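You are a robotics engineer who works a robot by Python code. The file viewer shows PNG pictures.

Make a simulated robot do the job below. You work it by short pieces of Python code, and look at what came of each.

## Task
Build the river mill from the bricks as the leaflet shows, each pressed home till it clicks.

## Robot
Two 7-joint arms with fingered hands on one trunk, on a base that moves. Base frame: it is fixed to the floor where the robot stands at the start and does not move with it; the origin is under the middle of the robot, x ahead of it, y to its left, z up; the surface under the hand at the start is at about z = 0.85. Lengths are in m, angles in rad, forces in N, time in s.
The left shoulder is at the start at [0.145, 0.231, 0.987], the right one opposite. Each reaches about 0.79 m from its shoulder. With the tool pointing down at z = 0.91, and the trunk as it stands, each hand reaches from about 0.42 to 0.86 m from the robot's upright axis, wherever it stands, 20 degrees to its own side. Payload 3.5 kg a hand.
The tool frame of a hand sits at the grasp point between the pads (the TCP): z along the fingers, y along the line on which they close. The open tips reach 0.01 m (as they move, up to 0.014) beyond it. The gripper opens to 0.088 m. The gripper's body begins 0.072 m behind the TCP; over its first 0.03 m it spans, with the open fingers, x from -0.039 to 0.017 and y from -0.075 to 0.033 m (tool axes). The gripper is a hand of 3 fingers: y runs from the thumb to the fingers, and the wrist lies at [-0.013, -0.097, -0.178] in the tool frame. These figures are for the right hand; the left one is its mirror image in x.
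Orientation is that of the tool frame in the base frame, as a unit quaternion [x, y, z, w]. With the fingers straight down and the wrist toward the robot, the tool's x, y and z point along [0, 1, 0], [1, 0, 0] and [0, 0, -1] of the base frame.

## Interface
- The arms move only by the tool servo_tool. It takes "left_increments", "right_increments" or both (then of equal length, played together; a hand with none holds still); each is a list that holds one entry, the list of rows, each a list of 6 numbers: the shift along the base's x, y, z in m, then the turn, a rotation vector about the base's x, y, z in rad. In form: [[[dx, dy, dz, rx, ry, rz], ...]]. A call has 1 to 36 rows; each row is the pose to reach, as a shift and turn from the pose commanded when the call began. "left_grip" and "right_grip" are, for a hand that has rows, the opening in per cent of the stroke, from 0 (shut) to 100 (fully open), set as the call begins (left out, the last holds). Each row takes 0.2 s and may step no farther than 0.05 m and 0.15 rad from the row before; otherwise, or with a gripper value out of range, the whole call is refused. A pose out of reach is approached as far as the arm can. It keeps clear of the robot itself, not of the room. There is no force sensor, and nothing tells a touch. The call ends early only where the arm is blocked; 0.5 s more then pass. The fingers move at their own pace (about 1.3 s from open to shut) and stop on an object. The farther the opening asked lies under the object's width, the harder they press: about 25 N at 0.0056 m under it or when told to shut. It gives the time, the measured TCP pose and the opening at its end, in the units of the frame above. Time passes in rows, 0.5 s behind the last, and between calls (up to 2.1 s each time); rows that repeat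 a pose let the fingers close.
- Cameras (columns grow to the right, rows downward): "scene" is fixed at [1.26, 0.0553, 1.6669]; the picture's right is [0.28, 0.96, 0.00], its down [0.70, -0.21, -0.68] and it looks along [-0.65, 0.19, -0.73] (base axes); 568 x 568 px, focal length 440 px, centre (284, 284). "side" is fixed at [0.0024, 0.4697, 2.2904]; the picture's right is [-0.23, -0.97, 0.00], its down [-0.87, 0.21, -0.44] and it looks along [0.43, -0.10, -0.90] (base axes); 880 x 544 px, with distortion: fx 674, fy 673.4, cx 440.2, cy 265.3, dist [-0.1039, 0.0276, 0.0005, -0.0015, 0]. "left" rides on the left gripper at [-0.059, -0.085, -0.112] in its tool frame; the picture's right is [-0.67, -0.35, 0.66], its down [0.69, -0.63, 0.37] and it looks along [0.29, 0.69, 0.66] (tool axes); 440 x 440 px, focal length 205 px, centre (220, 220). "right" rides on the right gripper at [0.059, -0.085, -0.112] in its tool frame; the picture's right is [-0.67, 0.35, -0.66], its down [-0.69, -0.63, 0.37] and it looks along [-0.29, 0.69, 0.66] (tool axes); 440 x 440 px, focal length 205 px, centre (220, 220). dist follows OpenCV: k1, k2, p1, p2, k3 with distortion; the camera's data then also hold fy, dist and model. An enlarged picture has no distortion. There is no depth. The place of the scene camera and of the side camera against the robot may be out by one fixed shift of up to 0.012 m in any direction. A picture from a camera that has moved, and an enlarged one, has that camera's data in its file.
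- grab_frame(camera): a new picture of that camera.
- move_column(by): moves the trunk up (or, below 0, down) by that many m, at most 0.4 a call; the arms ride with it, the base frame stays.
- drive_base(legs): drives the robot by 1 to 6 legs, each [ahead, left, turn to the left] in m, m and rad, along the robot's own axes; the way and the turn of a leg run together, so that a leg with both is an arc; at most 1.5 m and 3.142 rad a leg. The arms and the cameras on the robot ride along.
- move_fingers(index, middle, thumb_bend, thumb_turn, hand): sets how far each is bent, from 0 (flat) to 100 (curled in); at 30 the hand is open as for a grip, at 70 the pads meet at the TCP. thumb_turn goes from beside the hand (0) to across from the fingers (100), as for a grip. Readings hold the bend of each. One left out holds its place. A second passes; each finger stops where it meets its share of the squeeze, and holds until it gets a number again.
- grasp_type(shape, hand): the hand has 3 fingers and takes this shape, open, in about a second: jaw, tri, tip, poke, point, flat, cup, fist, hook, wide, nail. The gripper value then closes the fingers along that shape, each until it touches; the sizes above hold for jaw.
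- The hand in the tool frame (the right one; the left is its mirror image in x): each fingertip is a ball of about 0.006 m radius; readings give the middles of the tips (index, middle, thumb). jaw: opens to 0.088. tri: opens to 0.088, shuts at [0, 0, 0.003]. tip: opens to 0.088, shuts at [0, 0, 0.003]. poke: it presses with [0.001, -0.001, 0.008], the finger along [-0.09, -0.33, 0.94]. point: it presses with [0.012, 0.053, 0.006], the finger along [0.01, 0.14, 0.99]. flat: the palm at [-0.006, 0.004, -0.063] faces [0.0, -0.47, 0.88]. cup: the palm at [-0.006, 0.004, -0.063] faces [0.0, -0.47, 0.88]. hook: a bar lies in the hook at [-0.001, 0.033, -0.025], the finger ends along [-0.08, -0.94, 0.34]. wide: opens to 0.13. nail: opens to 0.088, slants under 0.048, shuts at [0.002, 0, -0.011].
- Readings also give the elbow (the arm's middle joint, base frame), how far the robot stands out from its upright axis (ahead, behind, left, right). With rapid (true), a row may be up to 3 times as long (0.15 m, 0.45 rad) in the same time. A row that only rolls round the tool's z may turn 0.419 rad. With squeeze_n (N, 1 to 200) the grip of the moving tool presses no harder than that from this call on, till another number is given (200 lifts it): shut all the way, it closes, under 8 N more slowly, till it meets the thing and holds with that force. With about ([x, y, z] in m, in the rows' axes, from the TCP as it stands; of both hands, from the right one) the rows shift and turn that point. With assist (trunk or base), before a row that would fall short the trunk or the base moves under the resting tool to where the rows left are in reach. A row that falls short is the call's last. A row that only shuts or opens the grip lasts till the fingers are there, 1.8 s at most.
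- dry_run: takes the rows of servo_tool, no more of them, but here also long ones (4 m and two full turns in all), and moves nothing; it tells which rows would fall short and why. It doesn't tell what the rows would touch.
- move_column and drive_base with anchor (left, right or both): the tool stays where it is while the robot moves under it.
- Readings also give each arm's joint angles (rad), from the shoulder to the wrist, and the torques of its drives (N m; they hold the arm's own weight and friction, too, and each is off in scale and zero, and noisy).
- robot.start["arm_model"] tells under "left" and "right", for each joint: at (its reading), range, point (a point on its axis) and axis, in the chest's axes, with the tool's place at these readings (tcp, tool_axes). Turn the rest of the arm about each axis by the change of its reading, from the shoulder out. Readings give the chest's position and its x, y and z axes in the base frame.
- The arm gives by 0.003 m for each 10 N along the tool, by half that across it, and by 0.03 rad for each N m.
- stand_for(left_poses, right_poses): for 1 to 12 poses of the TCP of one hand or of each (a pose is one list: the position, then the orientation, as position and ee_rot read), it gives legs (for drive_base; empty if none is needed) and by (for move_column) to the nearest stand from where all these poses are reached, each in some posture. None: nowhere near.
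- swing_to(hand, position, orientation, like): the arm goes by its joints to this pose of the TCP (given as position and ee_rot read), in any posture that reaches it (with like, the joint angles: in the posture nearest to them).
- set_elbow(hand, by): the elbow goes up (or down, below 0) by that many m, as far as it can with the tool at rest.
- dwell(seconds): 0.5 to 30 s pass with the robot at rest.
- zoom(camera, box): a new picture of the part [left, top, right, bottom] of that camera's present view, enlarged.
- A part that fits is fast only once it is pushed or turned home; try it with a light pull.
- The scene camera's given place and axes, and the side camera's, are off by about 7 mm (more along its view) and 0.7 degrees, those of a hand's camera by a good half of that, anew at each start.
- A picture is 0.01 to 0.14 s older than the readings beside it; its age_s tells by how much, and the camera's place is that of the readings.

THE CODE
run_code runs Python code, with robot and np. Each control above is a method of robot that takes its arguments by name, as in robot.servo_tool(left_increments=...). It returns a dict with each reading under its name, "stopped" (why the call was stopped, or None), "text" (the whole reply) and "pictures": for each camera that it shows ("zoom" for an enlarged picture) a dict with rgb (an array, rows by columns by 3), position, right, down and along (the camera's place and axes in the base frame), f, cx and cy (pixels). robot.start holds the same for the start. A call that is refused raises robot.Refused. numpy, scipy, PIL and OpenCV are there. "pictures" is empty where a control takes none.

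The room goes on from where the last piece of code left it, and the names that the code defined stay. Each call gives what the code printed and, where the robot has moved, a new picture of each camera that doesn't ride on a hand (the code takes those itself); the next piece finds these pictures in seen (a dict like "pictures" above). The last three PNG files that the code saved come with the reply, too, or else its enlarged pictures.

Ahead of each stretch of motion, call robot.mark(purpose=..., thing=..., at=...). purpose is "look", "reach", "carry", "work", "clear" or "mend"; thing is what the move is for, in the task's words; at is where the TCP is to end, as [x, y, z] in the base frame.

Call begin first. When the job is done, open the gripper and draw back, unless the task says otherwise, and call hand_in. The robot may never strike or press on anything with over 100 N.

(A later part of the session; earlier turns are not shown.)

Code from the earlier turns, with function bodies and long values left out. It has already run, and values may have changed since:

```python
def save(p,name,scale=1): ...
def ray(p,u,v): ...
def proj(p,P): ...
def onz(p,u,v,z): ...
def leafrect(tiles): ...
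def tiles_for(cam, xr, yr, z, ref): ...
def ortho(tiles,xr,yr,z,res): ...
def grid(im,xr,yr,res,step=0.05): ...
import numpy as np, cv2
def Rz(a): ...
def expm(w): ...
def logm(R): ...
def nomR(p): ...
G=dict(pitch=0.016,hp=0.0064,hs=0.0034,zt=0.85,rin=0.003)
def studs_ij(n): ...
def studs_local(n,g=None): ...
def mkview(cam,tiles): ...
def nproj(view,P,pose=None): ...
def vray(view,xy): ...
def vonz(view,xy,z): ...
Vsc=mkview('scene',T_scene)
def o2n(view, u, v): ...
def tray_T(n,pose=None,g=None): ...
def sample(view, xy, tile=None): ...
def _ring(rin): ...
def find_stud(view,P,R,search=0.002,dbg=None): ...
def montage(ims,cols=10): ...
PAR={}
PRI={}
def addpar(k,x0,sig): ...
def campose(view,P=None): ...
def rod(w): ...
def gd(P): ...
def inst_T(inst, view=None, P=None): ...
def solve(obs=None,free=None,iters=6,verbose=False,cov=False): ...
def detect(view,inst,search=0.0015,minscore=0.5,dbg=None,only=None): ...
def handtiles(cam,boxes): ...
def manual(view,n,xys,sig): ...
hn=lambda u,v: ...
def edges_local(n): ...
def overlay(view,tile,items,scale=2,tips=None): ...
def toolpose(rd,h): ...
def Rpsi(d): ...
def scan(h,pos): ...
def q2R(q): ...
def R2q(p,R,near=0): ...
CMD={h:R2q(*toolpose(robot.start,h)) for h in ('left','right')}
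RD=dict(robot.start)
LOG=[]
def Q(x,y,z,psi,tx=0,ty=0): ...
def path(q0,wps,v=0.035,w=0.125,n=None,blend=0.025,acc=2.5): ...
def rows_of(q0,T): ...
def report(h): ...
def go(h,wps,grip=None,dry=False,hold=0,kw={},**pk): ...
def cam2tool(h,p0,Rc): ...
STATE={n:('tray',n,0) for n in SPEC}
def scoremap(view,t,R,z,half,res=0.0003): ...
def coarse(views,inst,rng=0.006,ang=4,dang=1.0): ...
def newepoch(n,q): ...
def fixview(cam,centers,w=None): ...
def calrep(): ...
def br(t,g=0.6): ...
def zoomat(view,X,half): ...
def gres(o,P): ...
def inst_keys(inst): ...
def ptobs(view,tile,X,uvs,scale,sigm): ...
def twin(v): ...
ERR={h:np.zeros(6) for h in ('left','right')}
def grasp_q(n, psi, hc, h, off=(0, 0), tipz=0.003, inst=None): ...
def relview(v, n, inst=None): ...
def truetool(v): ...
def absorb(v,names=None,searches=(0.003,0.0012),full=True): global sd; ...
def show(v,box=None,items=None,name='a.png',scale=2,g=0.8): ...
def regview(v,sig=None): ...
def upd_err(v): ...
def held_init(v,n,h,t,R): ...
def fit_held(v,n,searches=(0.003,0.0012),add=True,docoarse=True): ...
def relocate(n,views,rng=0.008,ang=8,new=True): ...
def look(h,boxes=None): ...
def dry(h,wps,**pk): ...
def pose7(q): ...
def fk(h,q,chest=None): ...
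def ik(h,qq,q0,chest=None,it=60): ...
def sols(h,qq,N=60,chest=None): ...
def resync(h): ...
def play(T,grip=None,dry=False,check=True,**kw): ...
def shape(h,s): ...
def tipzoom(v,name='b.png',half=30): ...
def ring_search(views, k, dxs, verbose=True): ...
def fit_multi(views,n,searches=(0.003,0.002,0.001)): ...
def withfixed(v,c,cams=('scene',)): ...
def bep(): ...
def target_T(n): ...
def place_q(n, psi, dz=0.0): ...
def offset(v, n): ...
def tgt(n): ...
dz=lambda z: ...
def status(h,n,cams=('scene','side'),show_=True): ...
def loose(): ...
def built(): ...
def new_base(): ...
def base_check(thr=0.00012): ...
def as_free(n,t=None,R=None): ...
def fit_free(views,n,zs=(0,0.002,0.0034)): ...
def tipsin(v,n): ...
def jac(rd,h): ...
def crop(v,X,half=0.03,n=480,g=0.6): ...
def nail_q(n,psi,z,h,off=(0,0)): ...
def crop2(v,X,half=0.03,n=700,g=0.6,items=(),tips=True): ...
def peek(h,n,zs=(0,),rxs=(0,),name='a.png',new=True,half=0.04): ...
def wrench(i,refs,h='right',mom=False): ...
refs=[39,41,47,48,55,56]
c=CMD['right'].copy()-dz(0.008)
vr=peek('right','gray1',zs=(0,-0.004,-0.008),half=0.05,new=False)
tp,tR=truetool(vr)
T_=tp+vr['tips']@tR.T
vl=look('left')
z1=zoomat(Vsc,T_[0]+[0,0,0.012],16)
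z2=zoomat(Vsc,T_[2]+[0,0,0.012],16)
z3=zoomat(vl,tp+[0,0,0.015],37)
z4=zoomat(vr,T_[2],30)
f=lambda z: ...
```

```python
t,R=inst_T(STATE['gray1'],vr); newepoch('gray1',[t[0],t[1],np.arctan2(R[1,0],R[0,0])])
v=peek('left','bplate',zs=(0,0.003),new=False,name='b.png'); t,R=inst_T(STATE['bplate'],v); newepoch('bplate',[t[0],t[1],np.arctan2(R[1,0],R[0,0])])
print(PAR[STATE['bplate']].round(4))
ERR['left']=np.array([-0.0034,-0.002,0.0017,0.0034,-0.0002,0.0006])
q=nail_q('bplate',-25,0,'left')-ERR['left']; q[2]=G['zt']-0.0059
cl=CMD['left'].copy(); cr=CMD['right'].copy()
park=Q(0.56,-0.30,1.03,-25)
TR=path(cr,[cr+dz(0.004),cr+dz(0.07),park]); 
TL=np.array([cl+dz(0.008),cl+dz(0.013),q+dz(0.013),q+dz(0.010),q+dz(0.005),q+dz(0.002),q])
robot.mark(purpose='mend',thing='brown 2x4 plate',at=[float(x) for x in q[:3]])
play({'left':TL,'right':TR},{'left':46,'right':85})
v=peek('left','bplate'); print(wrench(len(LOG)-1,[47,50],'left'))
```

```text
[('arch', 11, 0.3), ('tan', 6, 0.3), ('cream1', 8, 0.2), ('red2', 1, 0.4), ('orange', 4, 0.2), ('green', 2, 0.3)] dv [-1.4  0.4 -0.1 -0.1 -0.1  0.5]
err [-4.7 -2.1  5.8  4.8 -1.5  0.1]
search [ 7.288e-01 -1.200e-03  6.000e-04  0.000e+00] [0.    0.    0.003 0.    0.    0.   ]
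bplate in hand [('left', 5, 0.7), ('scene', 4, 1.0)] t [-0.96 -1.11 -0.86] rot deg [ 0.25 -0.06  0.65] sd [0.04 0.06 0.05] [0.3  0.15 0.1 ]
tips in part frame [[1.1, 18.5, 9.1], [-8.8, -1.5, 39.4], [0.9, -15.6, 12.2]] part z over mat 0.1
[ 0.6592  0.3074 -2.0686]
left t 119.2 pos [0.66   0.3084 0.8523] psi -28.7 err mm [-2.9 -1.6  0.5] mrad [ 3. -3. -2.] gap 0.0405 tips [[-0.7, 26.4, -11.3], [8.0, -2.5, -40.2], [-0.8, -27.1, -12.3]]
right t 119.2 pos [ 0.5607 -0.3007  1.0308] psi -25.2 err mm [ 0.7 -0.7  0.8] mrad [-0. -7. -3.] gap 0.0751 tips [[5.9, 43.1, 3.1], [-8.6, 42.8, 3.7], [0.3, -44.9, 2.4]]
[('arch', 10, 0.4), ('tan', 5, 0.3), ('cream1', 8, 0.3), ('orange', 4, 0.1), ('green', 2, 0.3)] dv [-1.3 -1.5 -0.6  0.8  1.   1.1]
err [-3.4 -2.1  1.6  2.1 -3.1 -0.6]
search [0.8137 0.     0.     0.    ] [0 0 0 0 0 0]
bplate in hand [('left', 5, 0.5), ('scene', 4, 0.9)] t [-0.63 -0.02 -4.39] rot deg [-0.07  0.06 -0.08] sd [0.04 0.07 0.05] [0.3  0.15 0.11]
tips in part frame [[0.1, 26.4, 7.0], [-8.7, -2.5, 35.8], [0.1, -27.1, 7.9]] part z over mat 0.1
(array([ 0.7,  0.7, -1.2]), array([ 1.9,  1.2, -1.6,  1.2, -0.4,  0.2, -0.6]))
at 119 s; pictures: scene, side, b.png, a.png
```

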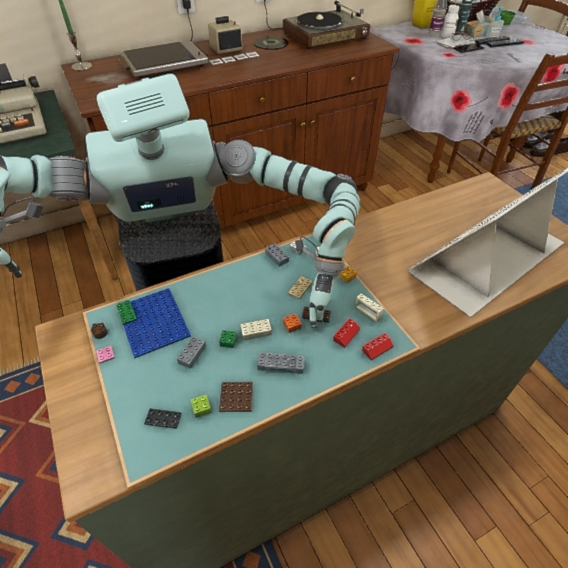

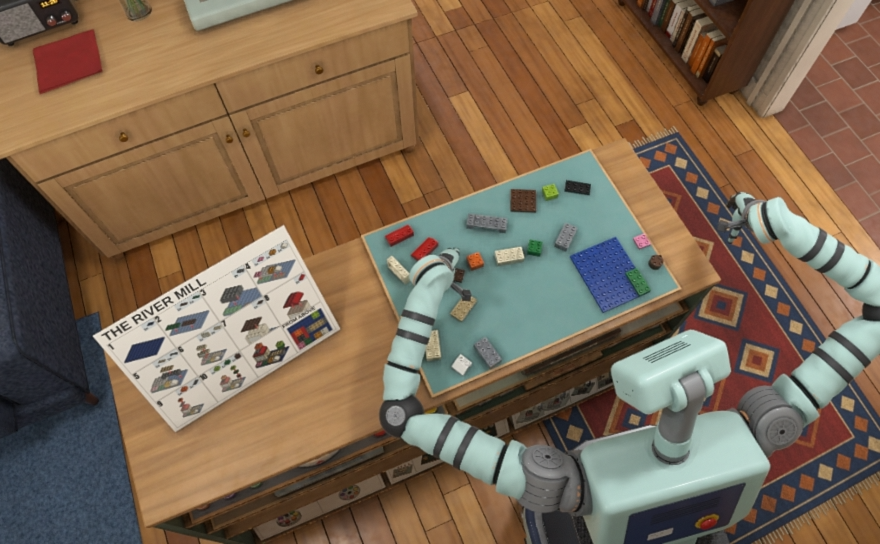

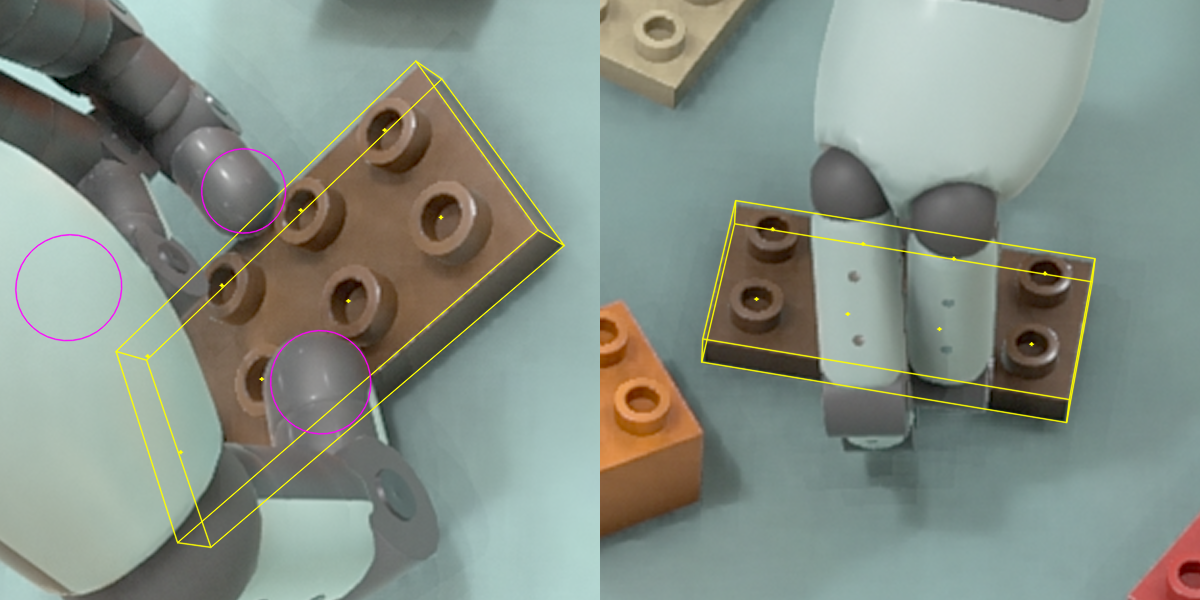

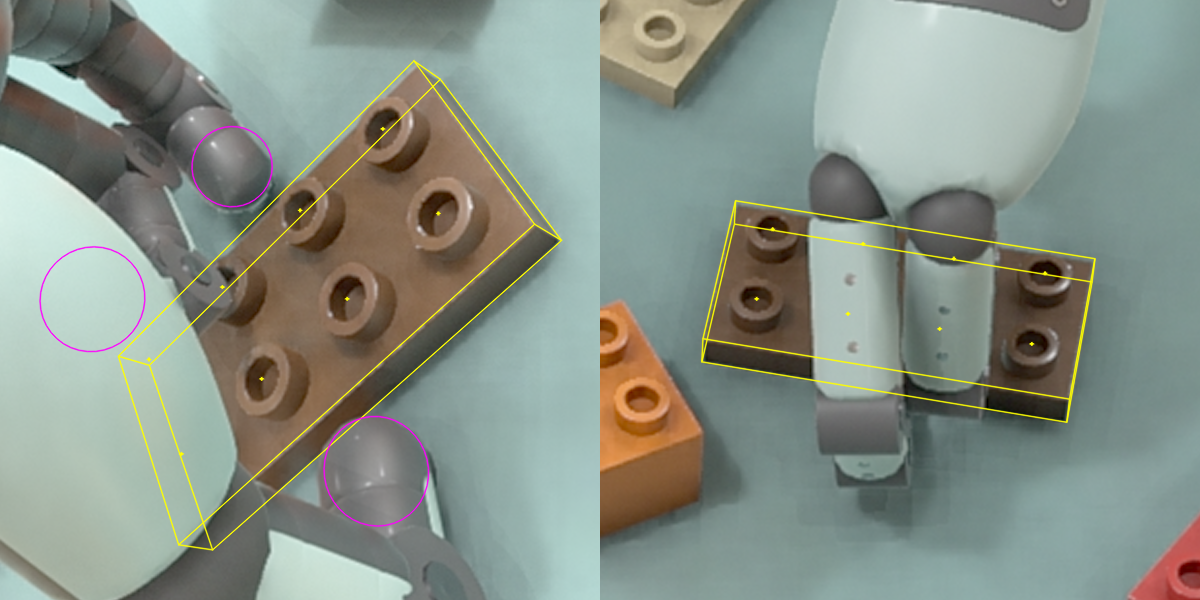

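```python
c=CMD['left'].copy()
play({'left':np.array([c+dz(-0.001),c+dz(-0.002),c+dz(-0.002)])},{'left':0},squeeze_n=200)
v=peek('left','bplate',zs=(0,-0.002),rxs=(-0.15,0,0.15),new=False); print(wrench(len(LOG)-1,[47,50],'left'),RD['left_bend'])
```

```text
left t 120.2 pos [0.6612 0.3079 0.8536] psi -28.7 err mm [-1.7 -2.1  3.8] mrad [ 3. -3. -2.] gap 0.0248 tips [[-2.3, 16.9, -11.1], [8.0, -2.5, -40.2], [-1.2, -20.1, -12.2]]
[('arch', 9, 0.2), ('tan', 5, 0.2), ('cream1', 8, 0.2), ('orange', 4, 0.2), ('green', 2, 0.2)] dv [-0.8  0.  -0.  -1.2  2.   0.4]
err [-2.3 -1.8  3.   1.9 -3.8 -0.3]
search [ 0.5616  0.0006  0.     -0.0349] [ 0.     0.    -0.002 -0.15   0.     0.   ]
bplate in hand [('left', 5, 0.9), ('scene', 4, 2.4)] t [-1.53 -0.55 -7.09] rot deg [-7.86 -0.41  2.53] sd [0.04 0.08 0.05] [0.35 0.16 0.12]
tips in part frame [[0.0, 17.8, 1.6], [-9.3, 2.1, 33.2], [0.5, -18.7, 7.7]] part z over mat 2.2
(array([ 2.7,  0.3, -6.5]), array([ 3.2,  4.6, -4.1,  2.6, -0.5,  1.1, -1.7])) [71.0, 93.0, 49.0, 100.0]
at 120 s; pictures: scene, side, a.png
```

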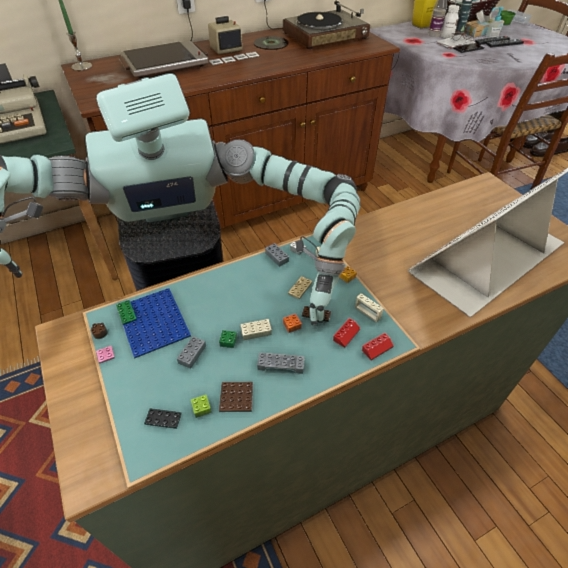

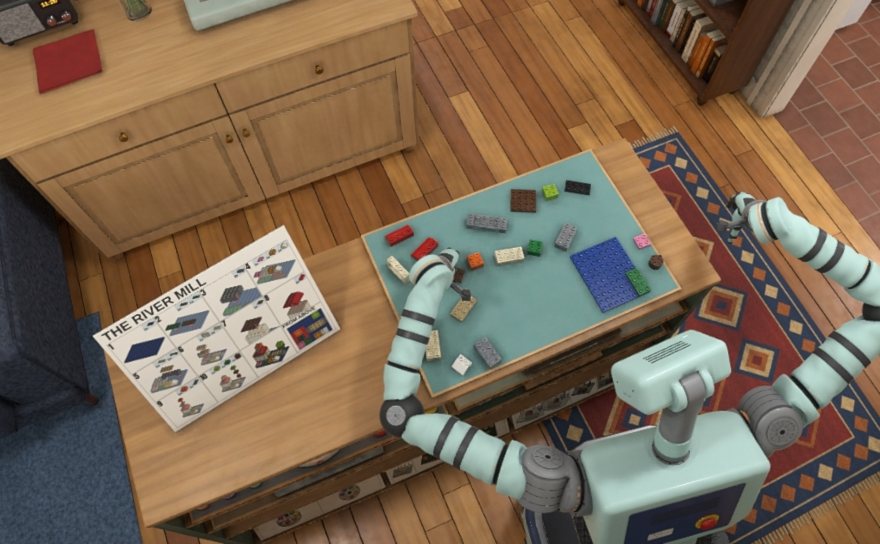

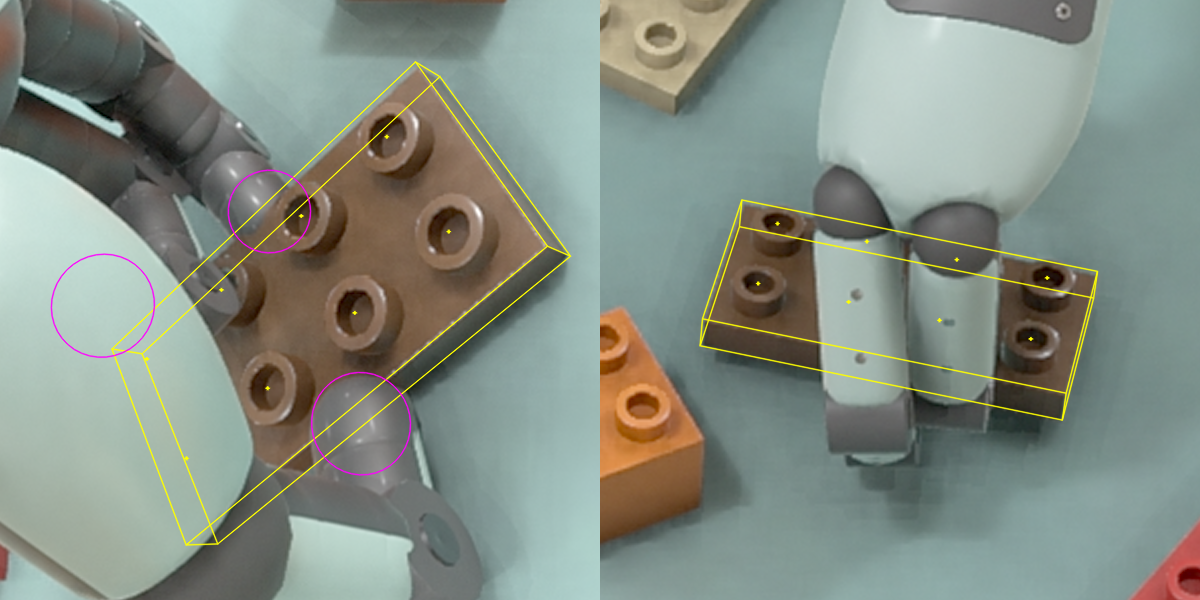

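```python
c=CMD['left'].copy()
robot.mark(purpose='carry',thing='brown 2x4 plate',at=[float(x) for x in target_T('bplate')[0]])
go('left',[c+dz(0.022)],v=0.008,n=4)
v=peek('left','bplate',zs=(0,0.002,0.004),rxs=(0,0.14,-0.14),new=False); print(RD['left_bend'])
```

```text
left t 121.5 pos [0.6589 0.3087 0.8721] psi -28.7 err mm [-4.  -1.3  0.3] mrad [ 4. -2. -2.] gap 0.0 tips [[-3.6, 3.3, -10.3], [6.9, -2.9, -40.2], [-1.4, -5.5, -11.7]]
[('arch', 11, 0.3), ('tan', 6, 0.5), ('cream1', 8, 0.2), ('red2', 1, 0.6), ('orange', 4, 0.3), ('green', 4, 0.3)] dv [-0.8 -1.9 -1.1 -0.4 -0.6  0.2]
err [-3.4 -1.9  0.6  2.6 -2.6 -0.5]
search [ 0.267   0.0003 -0.0012 -0.1396] [0.    0.    0.004 0.    0.    0.   ]
bplate in hand [('left', 1, 0.2), ('scene', 2, 0.4)] t [-1.6  -3.15 -1.19] rot deg [-1.24 -1.27  9.9 ] sd [0.3  1.87 1.62] [11.07  1.25  0.68]
tips in part frame [[1.1, 6.9, 8.9], [-7.6, -0.4, 39.2], [0.4, -2.1, 10.5]] part z over mat 15.9
[76.0, 93.0, 55.0, 100.0]
at 122 s; pictures: scene, side, a.png
```

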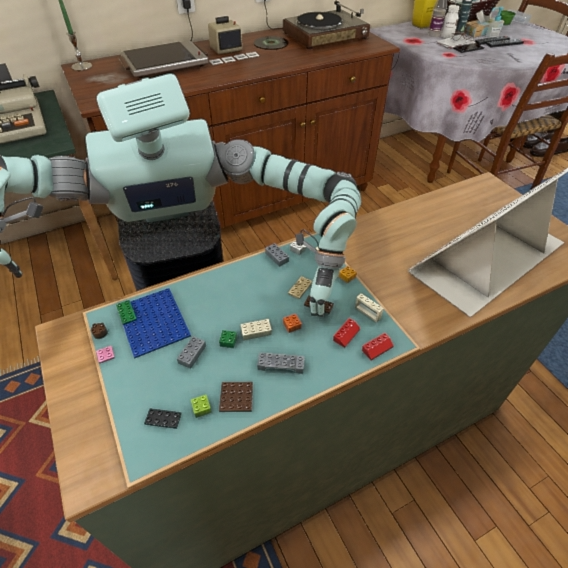

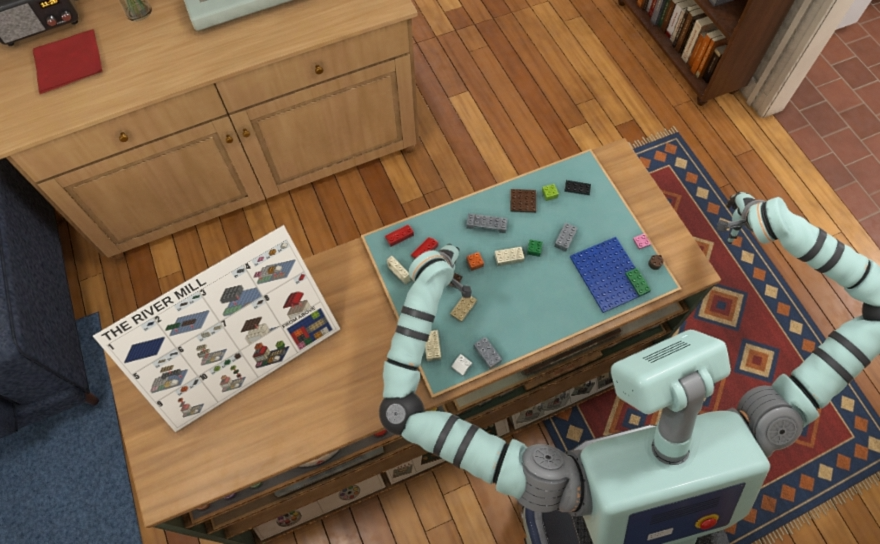

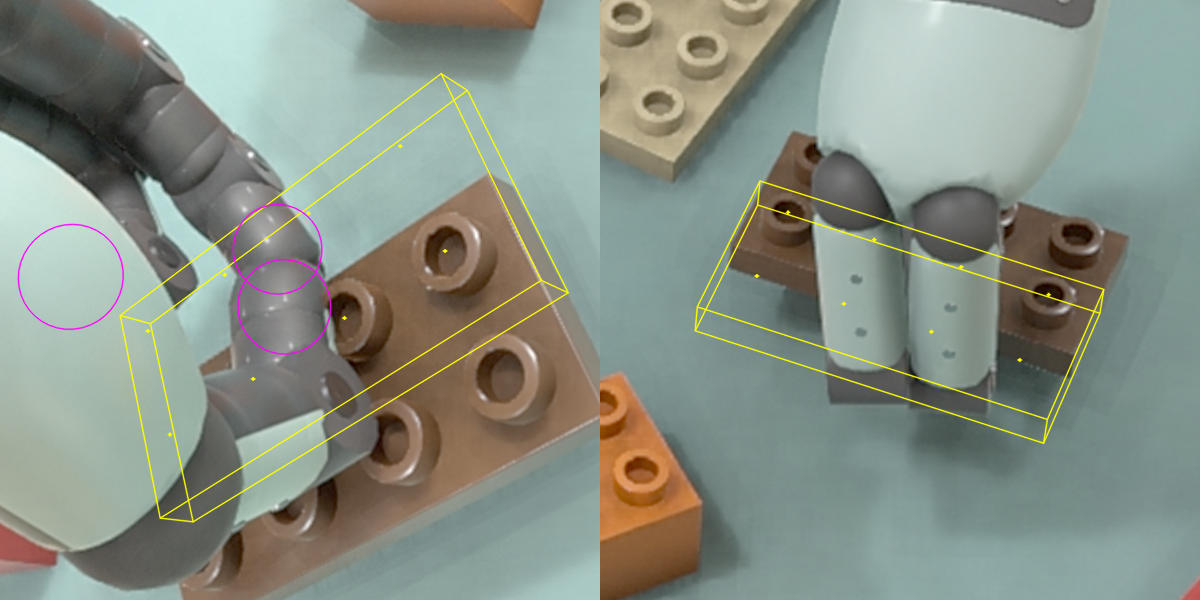

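```python
k=STATE['bplate']; PAR[k][:]=[-0.002,-0.019,-0.002,0,0,0.14]; PRI[k]=(PAR[k].copy(),)+tuple(PRI[k][1:])
v=peek('left','bplate',zs=(-0.003,0,0.003),rxs=(0,0.14,-0.14),new=False,half=0.05)
```

```text
[('arch', 11, 0.3), ('tan', 6, 0.5), ('cream1', 8, 0.2), ('red2', 1, 0.7), ('orange', 4, 0.3), ('green', 4, 0.3)] dv [-0.8 -1.9 -1.1 -0.4 -0.6  0.2]
err [-3.4 -1.9  0.6  2.6 -2.6 -0.5]
search [ 3.572e-01 -3.900e-03 -3.000e-04  0.000e+00] [0.    0.    0.003 0.    0.    0.   ]
bplate in hand [('left', 2, 0.7), ('scene', 3, 0.9)] t [  1.26 -17.98  -0.7 ] rot deg [-4.85 -0.74 10.5 ] sd [0.09 0.21 0.13] [0.56 0.39 0.26]
tips in part frame [[1.0, 22.5, 7.8], [-8.1, 17.0, 38.3], [0.4, 13.6, 9.9]] part z over mat 15.3
at 122 s; pictures: a.png
```

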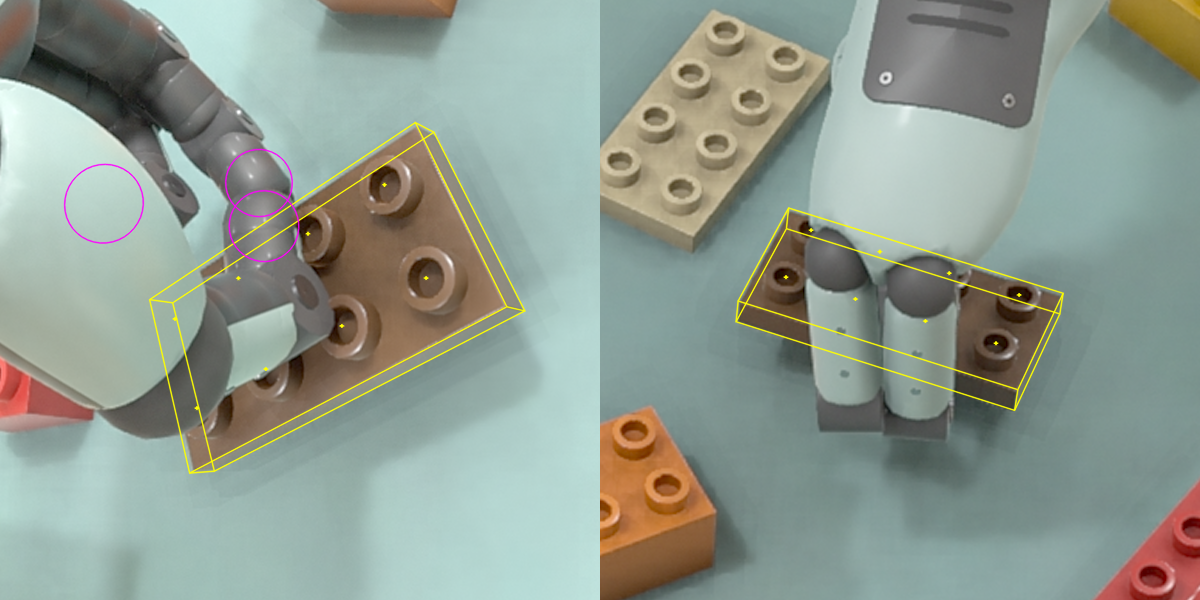

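```python
vv=withfixed(v,inst_T(STATE['bplate'],v)[0]); fit_multi(vv,'bplate',(0.003,0.003,0.002,0.001))
base_check()
c=CMD['left'].copy(); ERR['left']=np.array([-0.002,-0.002,0.001,0.002,-0.002,0])
q=place_q('bplate',-79,0.014)-ERR['left']; print(q.round(4),np.degrees(q[3:]).round(1))
w1=c+dz(0.025); w1[:2]+=[-0.02,-0.02]; w2=(c+q)/2; w2[0]=0.605; w2[2]=c[2]+0.03; w3=q+dz(0.012)
print(dry('left',[w1,w2,w3,q]))
go('left',[w1,w2,w3,q],kw=dict(squeeze_n=10),v=0.03)
v=peek('left','bplate',zs=(-0.002,0,0.002),rxs=(0,0.1,-0.1),new=False,half=0.05); offset(v,'bplate'); print(RD['left_bend'])
```

```text
bplate in hand [('left', 2, 0.9), ('scene', 3, 0.7)] t [  1.26 -18.02  -0.63] rot deg [-4.77 -0.83 10.41] sd [0.09 0.21 0.13] [0.56 0.39 0.27]
base moved mm [0.01 0.06] deg -0.01 n 72 same
[ 0.6194 -0.1134  0.8751  0.0788  0.0103 -1.1987] [  4.5   0.6 -68.7]
ok
left t 126.5 pos [ 0.6156 -0.1151  0.8749] psi -68.4 err mm [-3.8 -1.7 -0.2] mrad [-1. -2.  4.] gap 0.0 tips [[-3.9, 2.3, -10.2], [6.7, -2.4, -48.7], [-1.2, -4.9, -12.4]]
[('base', 22, 0.6), ('gplate', 1, 0.9), ('pink', 2, 0.6), ('round', 4, 0.7)] dv [-2.8 -0.2 -1.3 -0.1  2.6  1. ]
err [-5.  -1.1  0.2 -0.6 -1.4  3.2]
search [ 6.363e-01 -3.000e-04  3.000e-04  0.000e+00] [ 0.     0.     0.002 -0.1    0.     0.   ]
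bplate in hand [('left', 4, 1.5), ('scene', 4, 1.0)] t [  1.37 -17.15   1.73] rot deg [-13.12  -1.18  10.26] sd [0.06 0.08 0.05] [0.4  0.19 0.08]
tips in part frame [[1.7, 22.2, 7.1], [-7.8, 24.5, 46.1], [0.4, 15.4, 11.0]] part z over mat 17.2
bplate off home: mm [-2.53  0.81 10.79] yaw 0.27 lean deg [-0.38  8.45]
[76.0, 100.0, 56.0, 100.0]
at 127 s; pictures: scene, side, a.png
```

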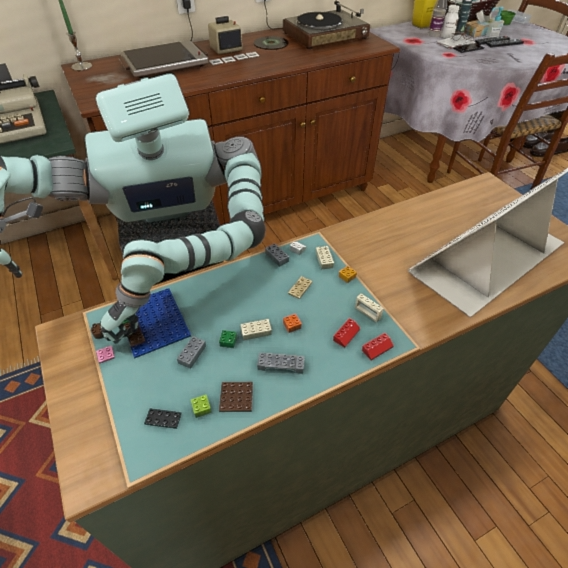

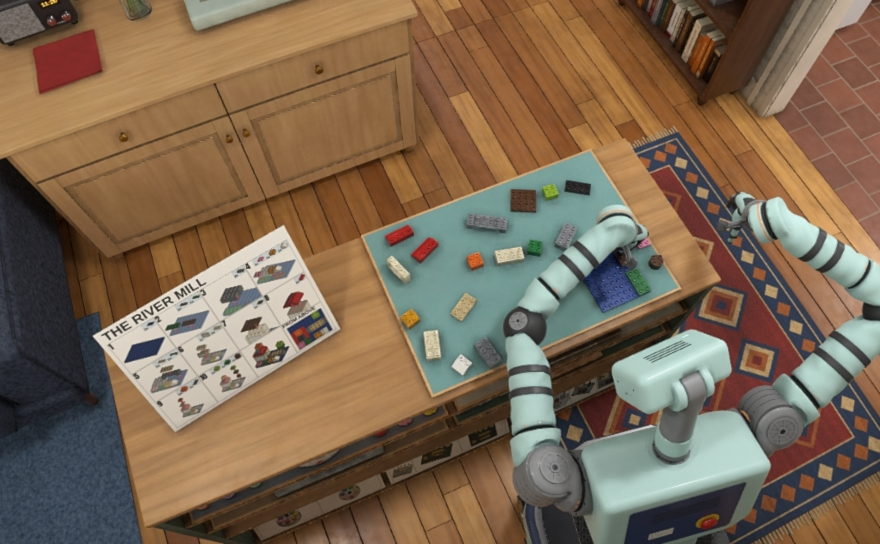

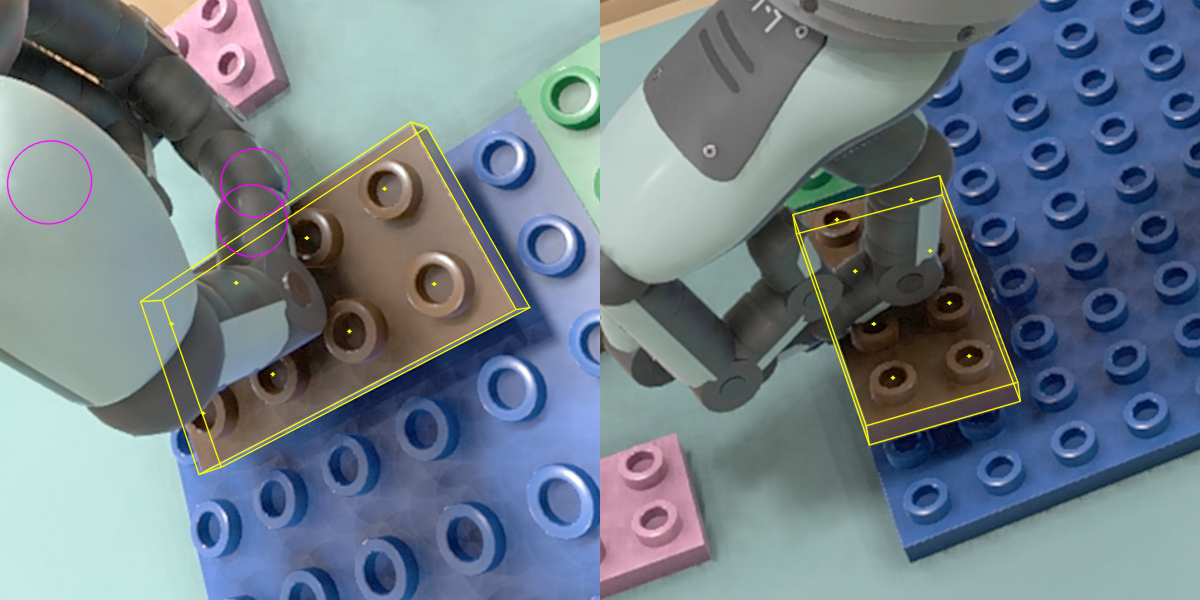

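```python
upd_err(v)
q=place_q('bplate',-70,0.0052)-ERR['left']; print(q.round(4),np.degrees(q[3:]).round(1))
go('left',[q],n=3)
v=peek('left','bplate',zs=(0,0.001),rxs=(0,-0.05),new=False,half=0.05); offset(v,'bplate'); print(RD['left_bend'])
```

```text
[ 0.6219 -0.1136  0.8669  0.223   0.0441 -1.2036] [ 12.8   2.5 -69. ]
left t 127.5 pos [ 0.6199 -0.1157  0.8682] psi -69.1 err mm [-2.  -2.1  1.3] mrad [ 1. -1. -3.] gap 0.0 tips [[-3.9, 2.3, -10.2], [6.7, -2.4, -48.7], [-1.2, -4.9, -12.4]]
[('base', 24, 0.7), ('gplate', 1, 1.2), ('pink', 2, 0.3), ('round', 4, 0.4)] dv [-1.4 -0.3  0.2 -1.   2.2  0.5]
err [-4.3 -0.9  1.  -0.8  0.5 -3.1]
search [ 7.385e-01  0.000e+00 -3.000e-04  0.000e+00] [0 0 0 0 0 0]
bplate in hand [('left', 4, 1.5), ('scene', 3, 1.2)] t [  1.27 -16.99   1.94] rot deg [-14.55  -1.34  10.38] sd [0.18 0.09 0.09] [0.42 0.51 0.16]
tips in part frame [[1.6, 22.3, 6.8], [-7.9, 25.6, 45.7], [0.3, 15.5, 10.8]] part z over mat 12.1
bplate off home: mm [ 0.79 -0.02  5.67] yaw -0.46 lean deg [0.24 1.42]
[76.0, 100.0, 56.0, 100.0]
at 127 s; pictures: scene, side, a.png
```

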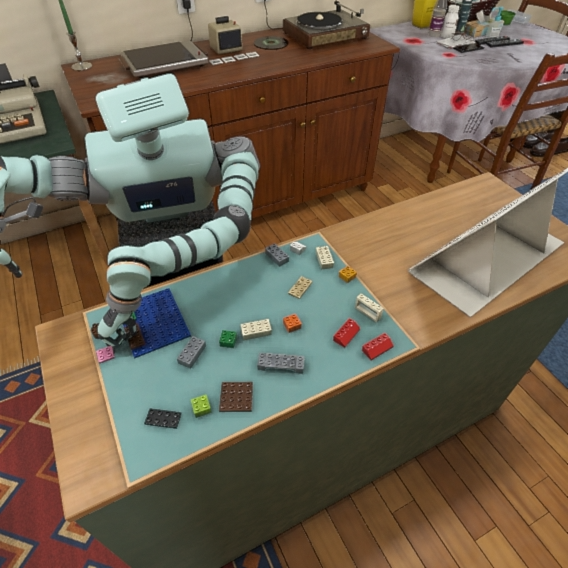

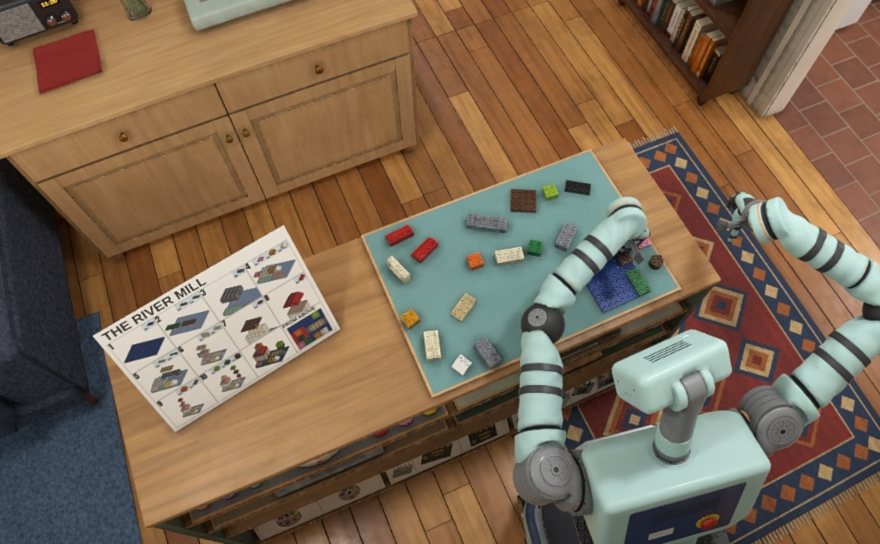

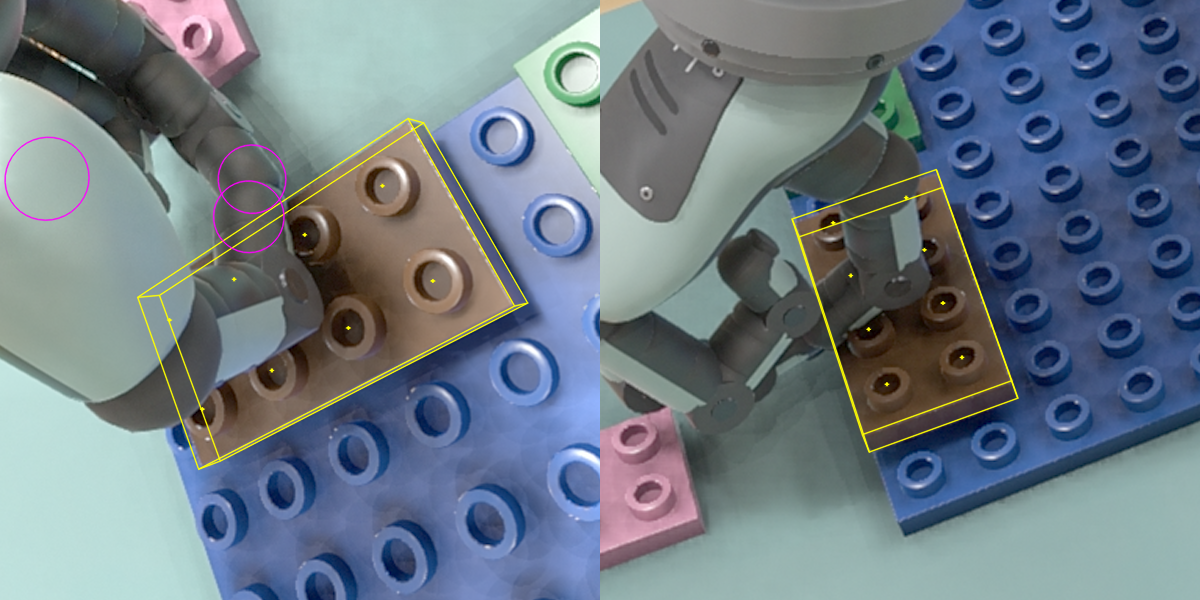

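```python
upd_err(v); q=place_q('bplate',-70,0.0)-ERR['left']; q[3:5]=CMD['left'][3:5]
def q_fix(n,psi,dz_,h,keep_tilt=True):
    # like place_q, but keeps the hand's present tilt (the part levels itself on the studs)
    qq=place_q(n,psi,dz_)
    if keep_tilt:
        cur=CMD[h]+ERR[h]; qq[3:5]=cur[3:5]; qq[:3]=target_T(n)[0]+[0,0,dz_]-q2R(qq)@PAR[STATE[n]][:3]
    return qq-ERR[h]
q=q_fix('bplate',-70,0.0005,'left'); print((q-CMD['left']).round(4))
play({'left':np.array([q+dz(0.004),q+dz(0.002),q])})
v=peek('left','bplate',zs=(0,-0.002),rxs=(0,0.05),new=False,half=0.05); offset(v,'bplate'); print(RD['left_bend'])
```

```text
[-0.0006 -0.0001 -0.0052  0.      0.      0.0085]
left t 128.5 pos [ 0.6196 -0.1143  0.8625] psi -68.6 err mm [-1.7 -0.6  0.7] mrad [-1.  2. -3.] gap 0.0 tips [[-3.9, 2.3, -10.2], [6.8, -3.1, -44.7], [0.4, -2.0, -13.1]]
[('base', 21, 1.1), ('gplate', 1, 3.5), ('pink', 1, 1.8), ('round', 4, 1.6)] dv [-1.5  0.1 -1.5  0.6  3.4  0.8]
err [-3.9 -0.7  0.1 -2.   2.7 -3.5]
search [ 0.2973  0.0021 -0.0003 -0.0349] [0 0 0 0 0 0]
bplate in hand [('left', 2, 1.1), ('scene', 2, 2.0)] t [ -0.13 -19.35   3.68] rot deg [-0.19 -1.24 12.19] sd [0.25 0.21 0.18] [1.51 0.71 0.44]
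tips in part frame [[-0.6, 22.0, 13.8], [-9.1, 14.5, 48.6], [-3.8, 16.9, 16.8]] part z over mat 4.8
bplate off home: mm [-1.38  2.51 -1.59] yaw -1.43 lean deg [  1.45 -12.73]
[77.0, 97.0, 57.0, 100.0]
at 129 s; pictures: scene, side, a.png
```

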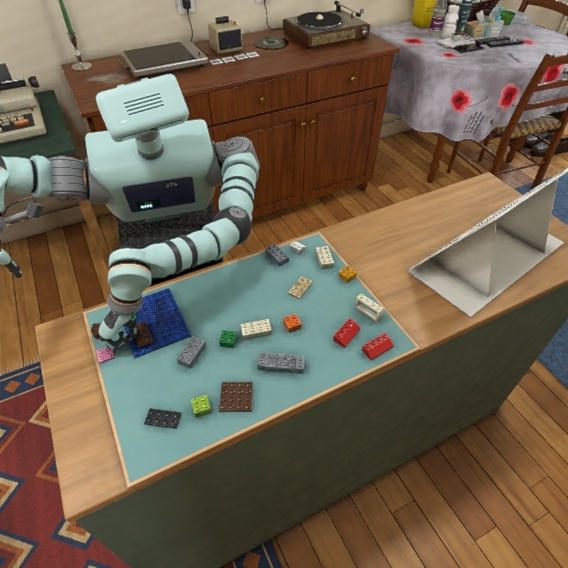

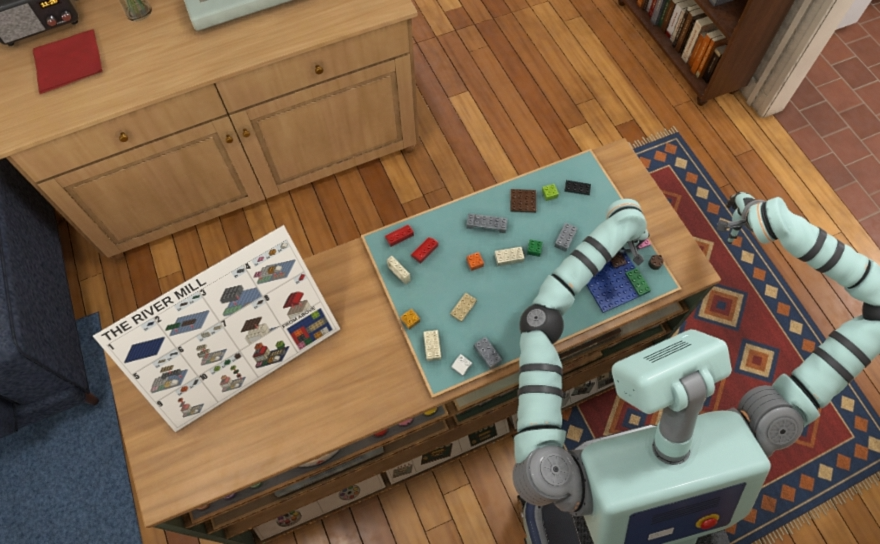

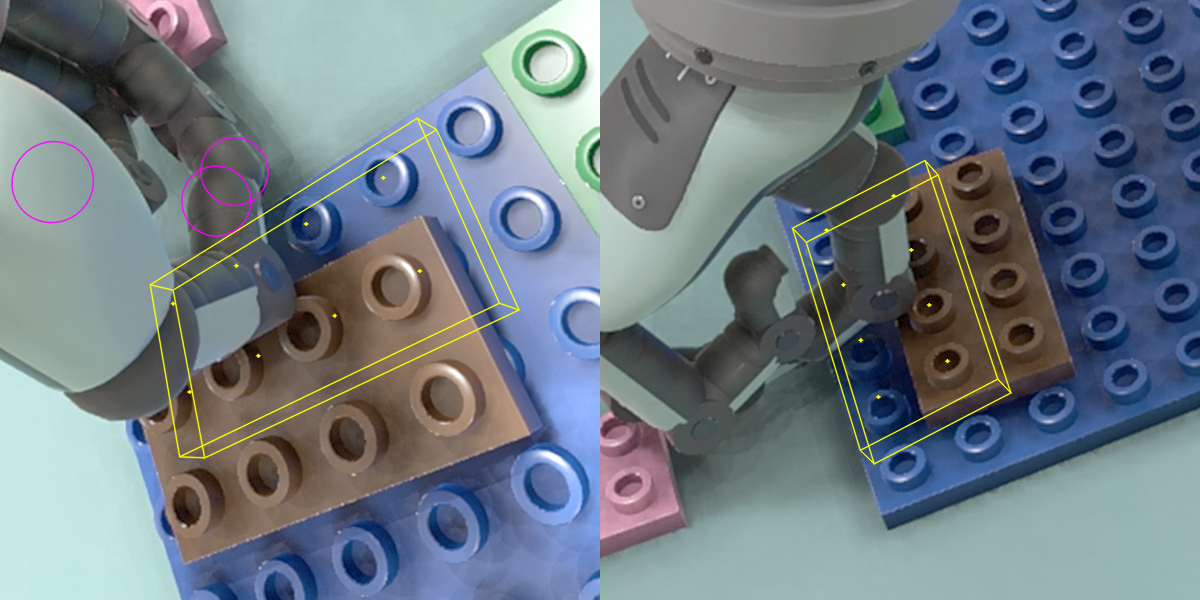

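```python
V=base_check()
t,R=target_T('bplate'); Rb=inst_T(STATE['base'])[1]
k=as_free('bplate',t+Rb@[-0.001,0.014,0.003],R@Rz(-0.1))
v=look('left'); absorb(v,['base','gplate','pink','round'],full=False)
vv=withfixed(v,inst_T(k)[0],('scene','side'))
best=None; b0=PAR[k].copy()
for z in (-0.002,0,0.001):
    PAR[k][:]=b0+dz(z); b=coarse(vv[:2],k,0.007,10,1.5)
    if best is None or b[0]>best[0][0]: best=(b,z)
print(best); b,z=best; PAR[k][:]=b0+dz(z); R=inst_T(k)[1]; PAR[k][:3]+=R@[b[1],b[2],0]; PAR[k][5]+=b[3]
fit_free(vv[:2],'bplate',zs=(0,))
c=inst_T(k)[0]; save(np.hstack([crop2(v,c,0.05,700,items=[k,STATE['base']]),crop2(vv[1],c,0.06,700,items=[k,tgt('bplate')])]),'a.png')
```

```text
base moved mm [0.03 0.14] deg 0.05 n 54 NEW
[('base', 21, 0.9), ('gplate', 1, 1.1), ('pink', 1, 0.5), ('round', 4, 0.7)] dv [-1.6  0.3 -1.5  0.1  2.9  1.1]
((np.float64(1.1520238222417567), np.float64(0.0039), np.float64(0.0026999999999999997), np.float64(0.061086523819801536)), 0.001)
bplate score 1.14 [('left', 6, 1.7), ('scene', 6, 1.5)] sd z 0.05
bplate off home: mm [ 3.16 16.22  4.18] yaw -2.21 lean deg [0.15 0.38]
at 129 s; pictures: a.png
```

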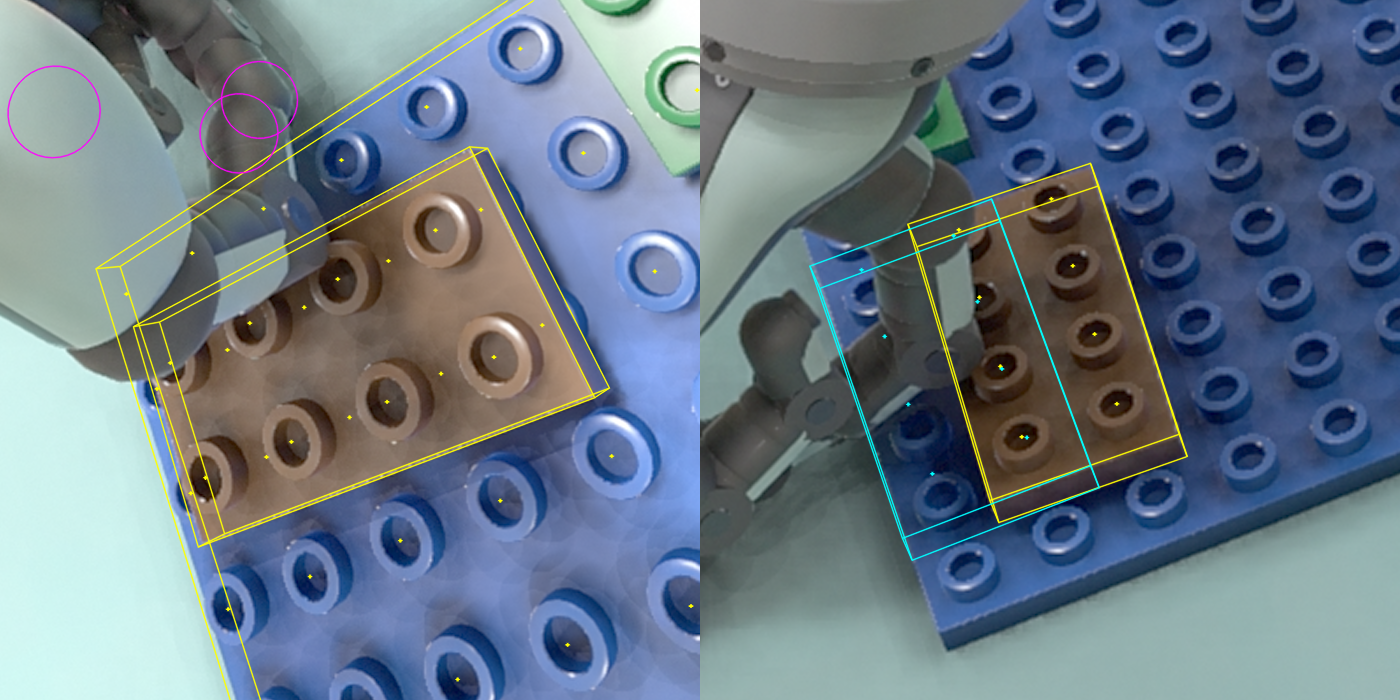

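```python
t,R=inst_T(STATE['bplate']); yaw=np.degrees(np.arctan2(R[1,0],R[0,0])); print(t,yaw)
ERR['left']=np.array([-0.004,-0.001,0.0005,0,0,0])
q=Q(*(t+[0,0,G['hp']-0.0041+0.008]+Rpsi(yaw)@[0.0015,0,0]),yaw)-ERR['left']
c=CMD['left'].copy(); w1=c+dz(0.016); w2=q+dz(0.006)
robot.mark(purpose='mend',thing='brown 2x4 plate',at=[float(x) for x in q[:3]])
print(dry('left',[w1,w2,q]))
go('left',[w1,w2,q],grip=23,kw=dict(squeeze_n=1.5),blend=0.02)
v=look('left'); absorb(v,[m for m in STATE if STATE[m][0] not in('hand','free')],full=False); print('err',(upd_err(v)*1e3).round(1))
vv=withfixed(v,t); fit_free(vv,'bplate',zs=(0,)); tipsin(v,'bplate'); k=STATE['bplate']
save(np.hstack([crop2(v,t,0.05,700,items=[k]),crop2(vv[1],t,0.06,700,items=[k,tgt('bplate')])]),'a.png')
```

```text
[ 0.61207522 -0.08160191  0.86830496] 8.820168788623244
ok
left t 132.0 pos [ 0.6145 -0.0799  0.8795] psi 8.8 err mm [-1.3 -0.8  1.4] mrad [ 1.  2. -1.] gap 0.02 tips [[-2.6, 15.8, -10.1], [6.7, -3.2, -38.9], [0.0, -17.1, -10.8]]
[('base', 35, 0.8), ('gplate', 6, 0.7), ('pink', 4, 0.7), ('round', 1, 3.1)] dv [-1.2  1.2 -0.9 -3.4 -0.4  1.5]
err [-2.4 -1.5  0.7 -1.8  0.9  0.7]
bplate score 0.52 [('left', 5, 0.4)] sd z 0.63
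bplate off home: mm [ 2.97 16.75  4.57] yaw -2.47 lean deg [0.45 0.03]
tips in part frame [[17.3, -2.2, 20.4], [-1.9, 7.0, 49.0], [-15.6, 0.2, 20.9]] part z over mat 11.0
at 132 s; pictures: scene, side, a.png
```

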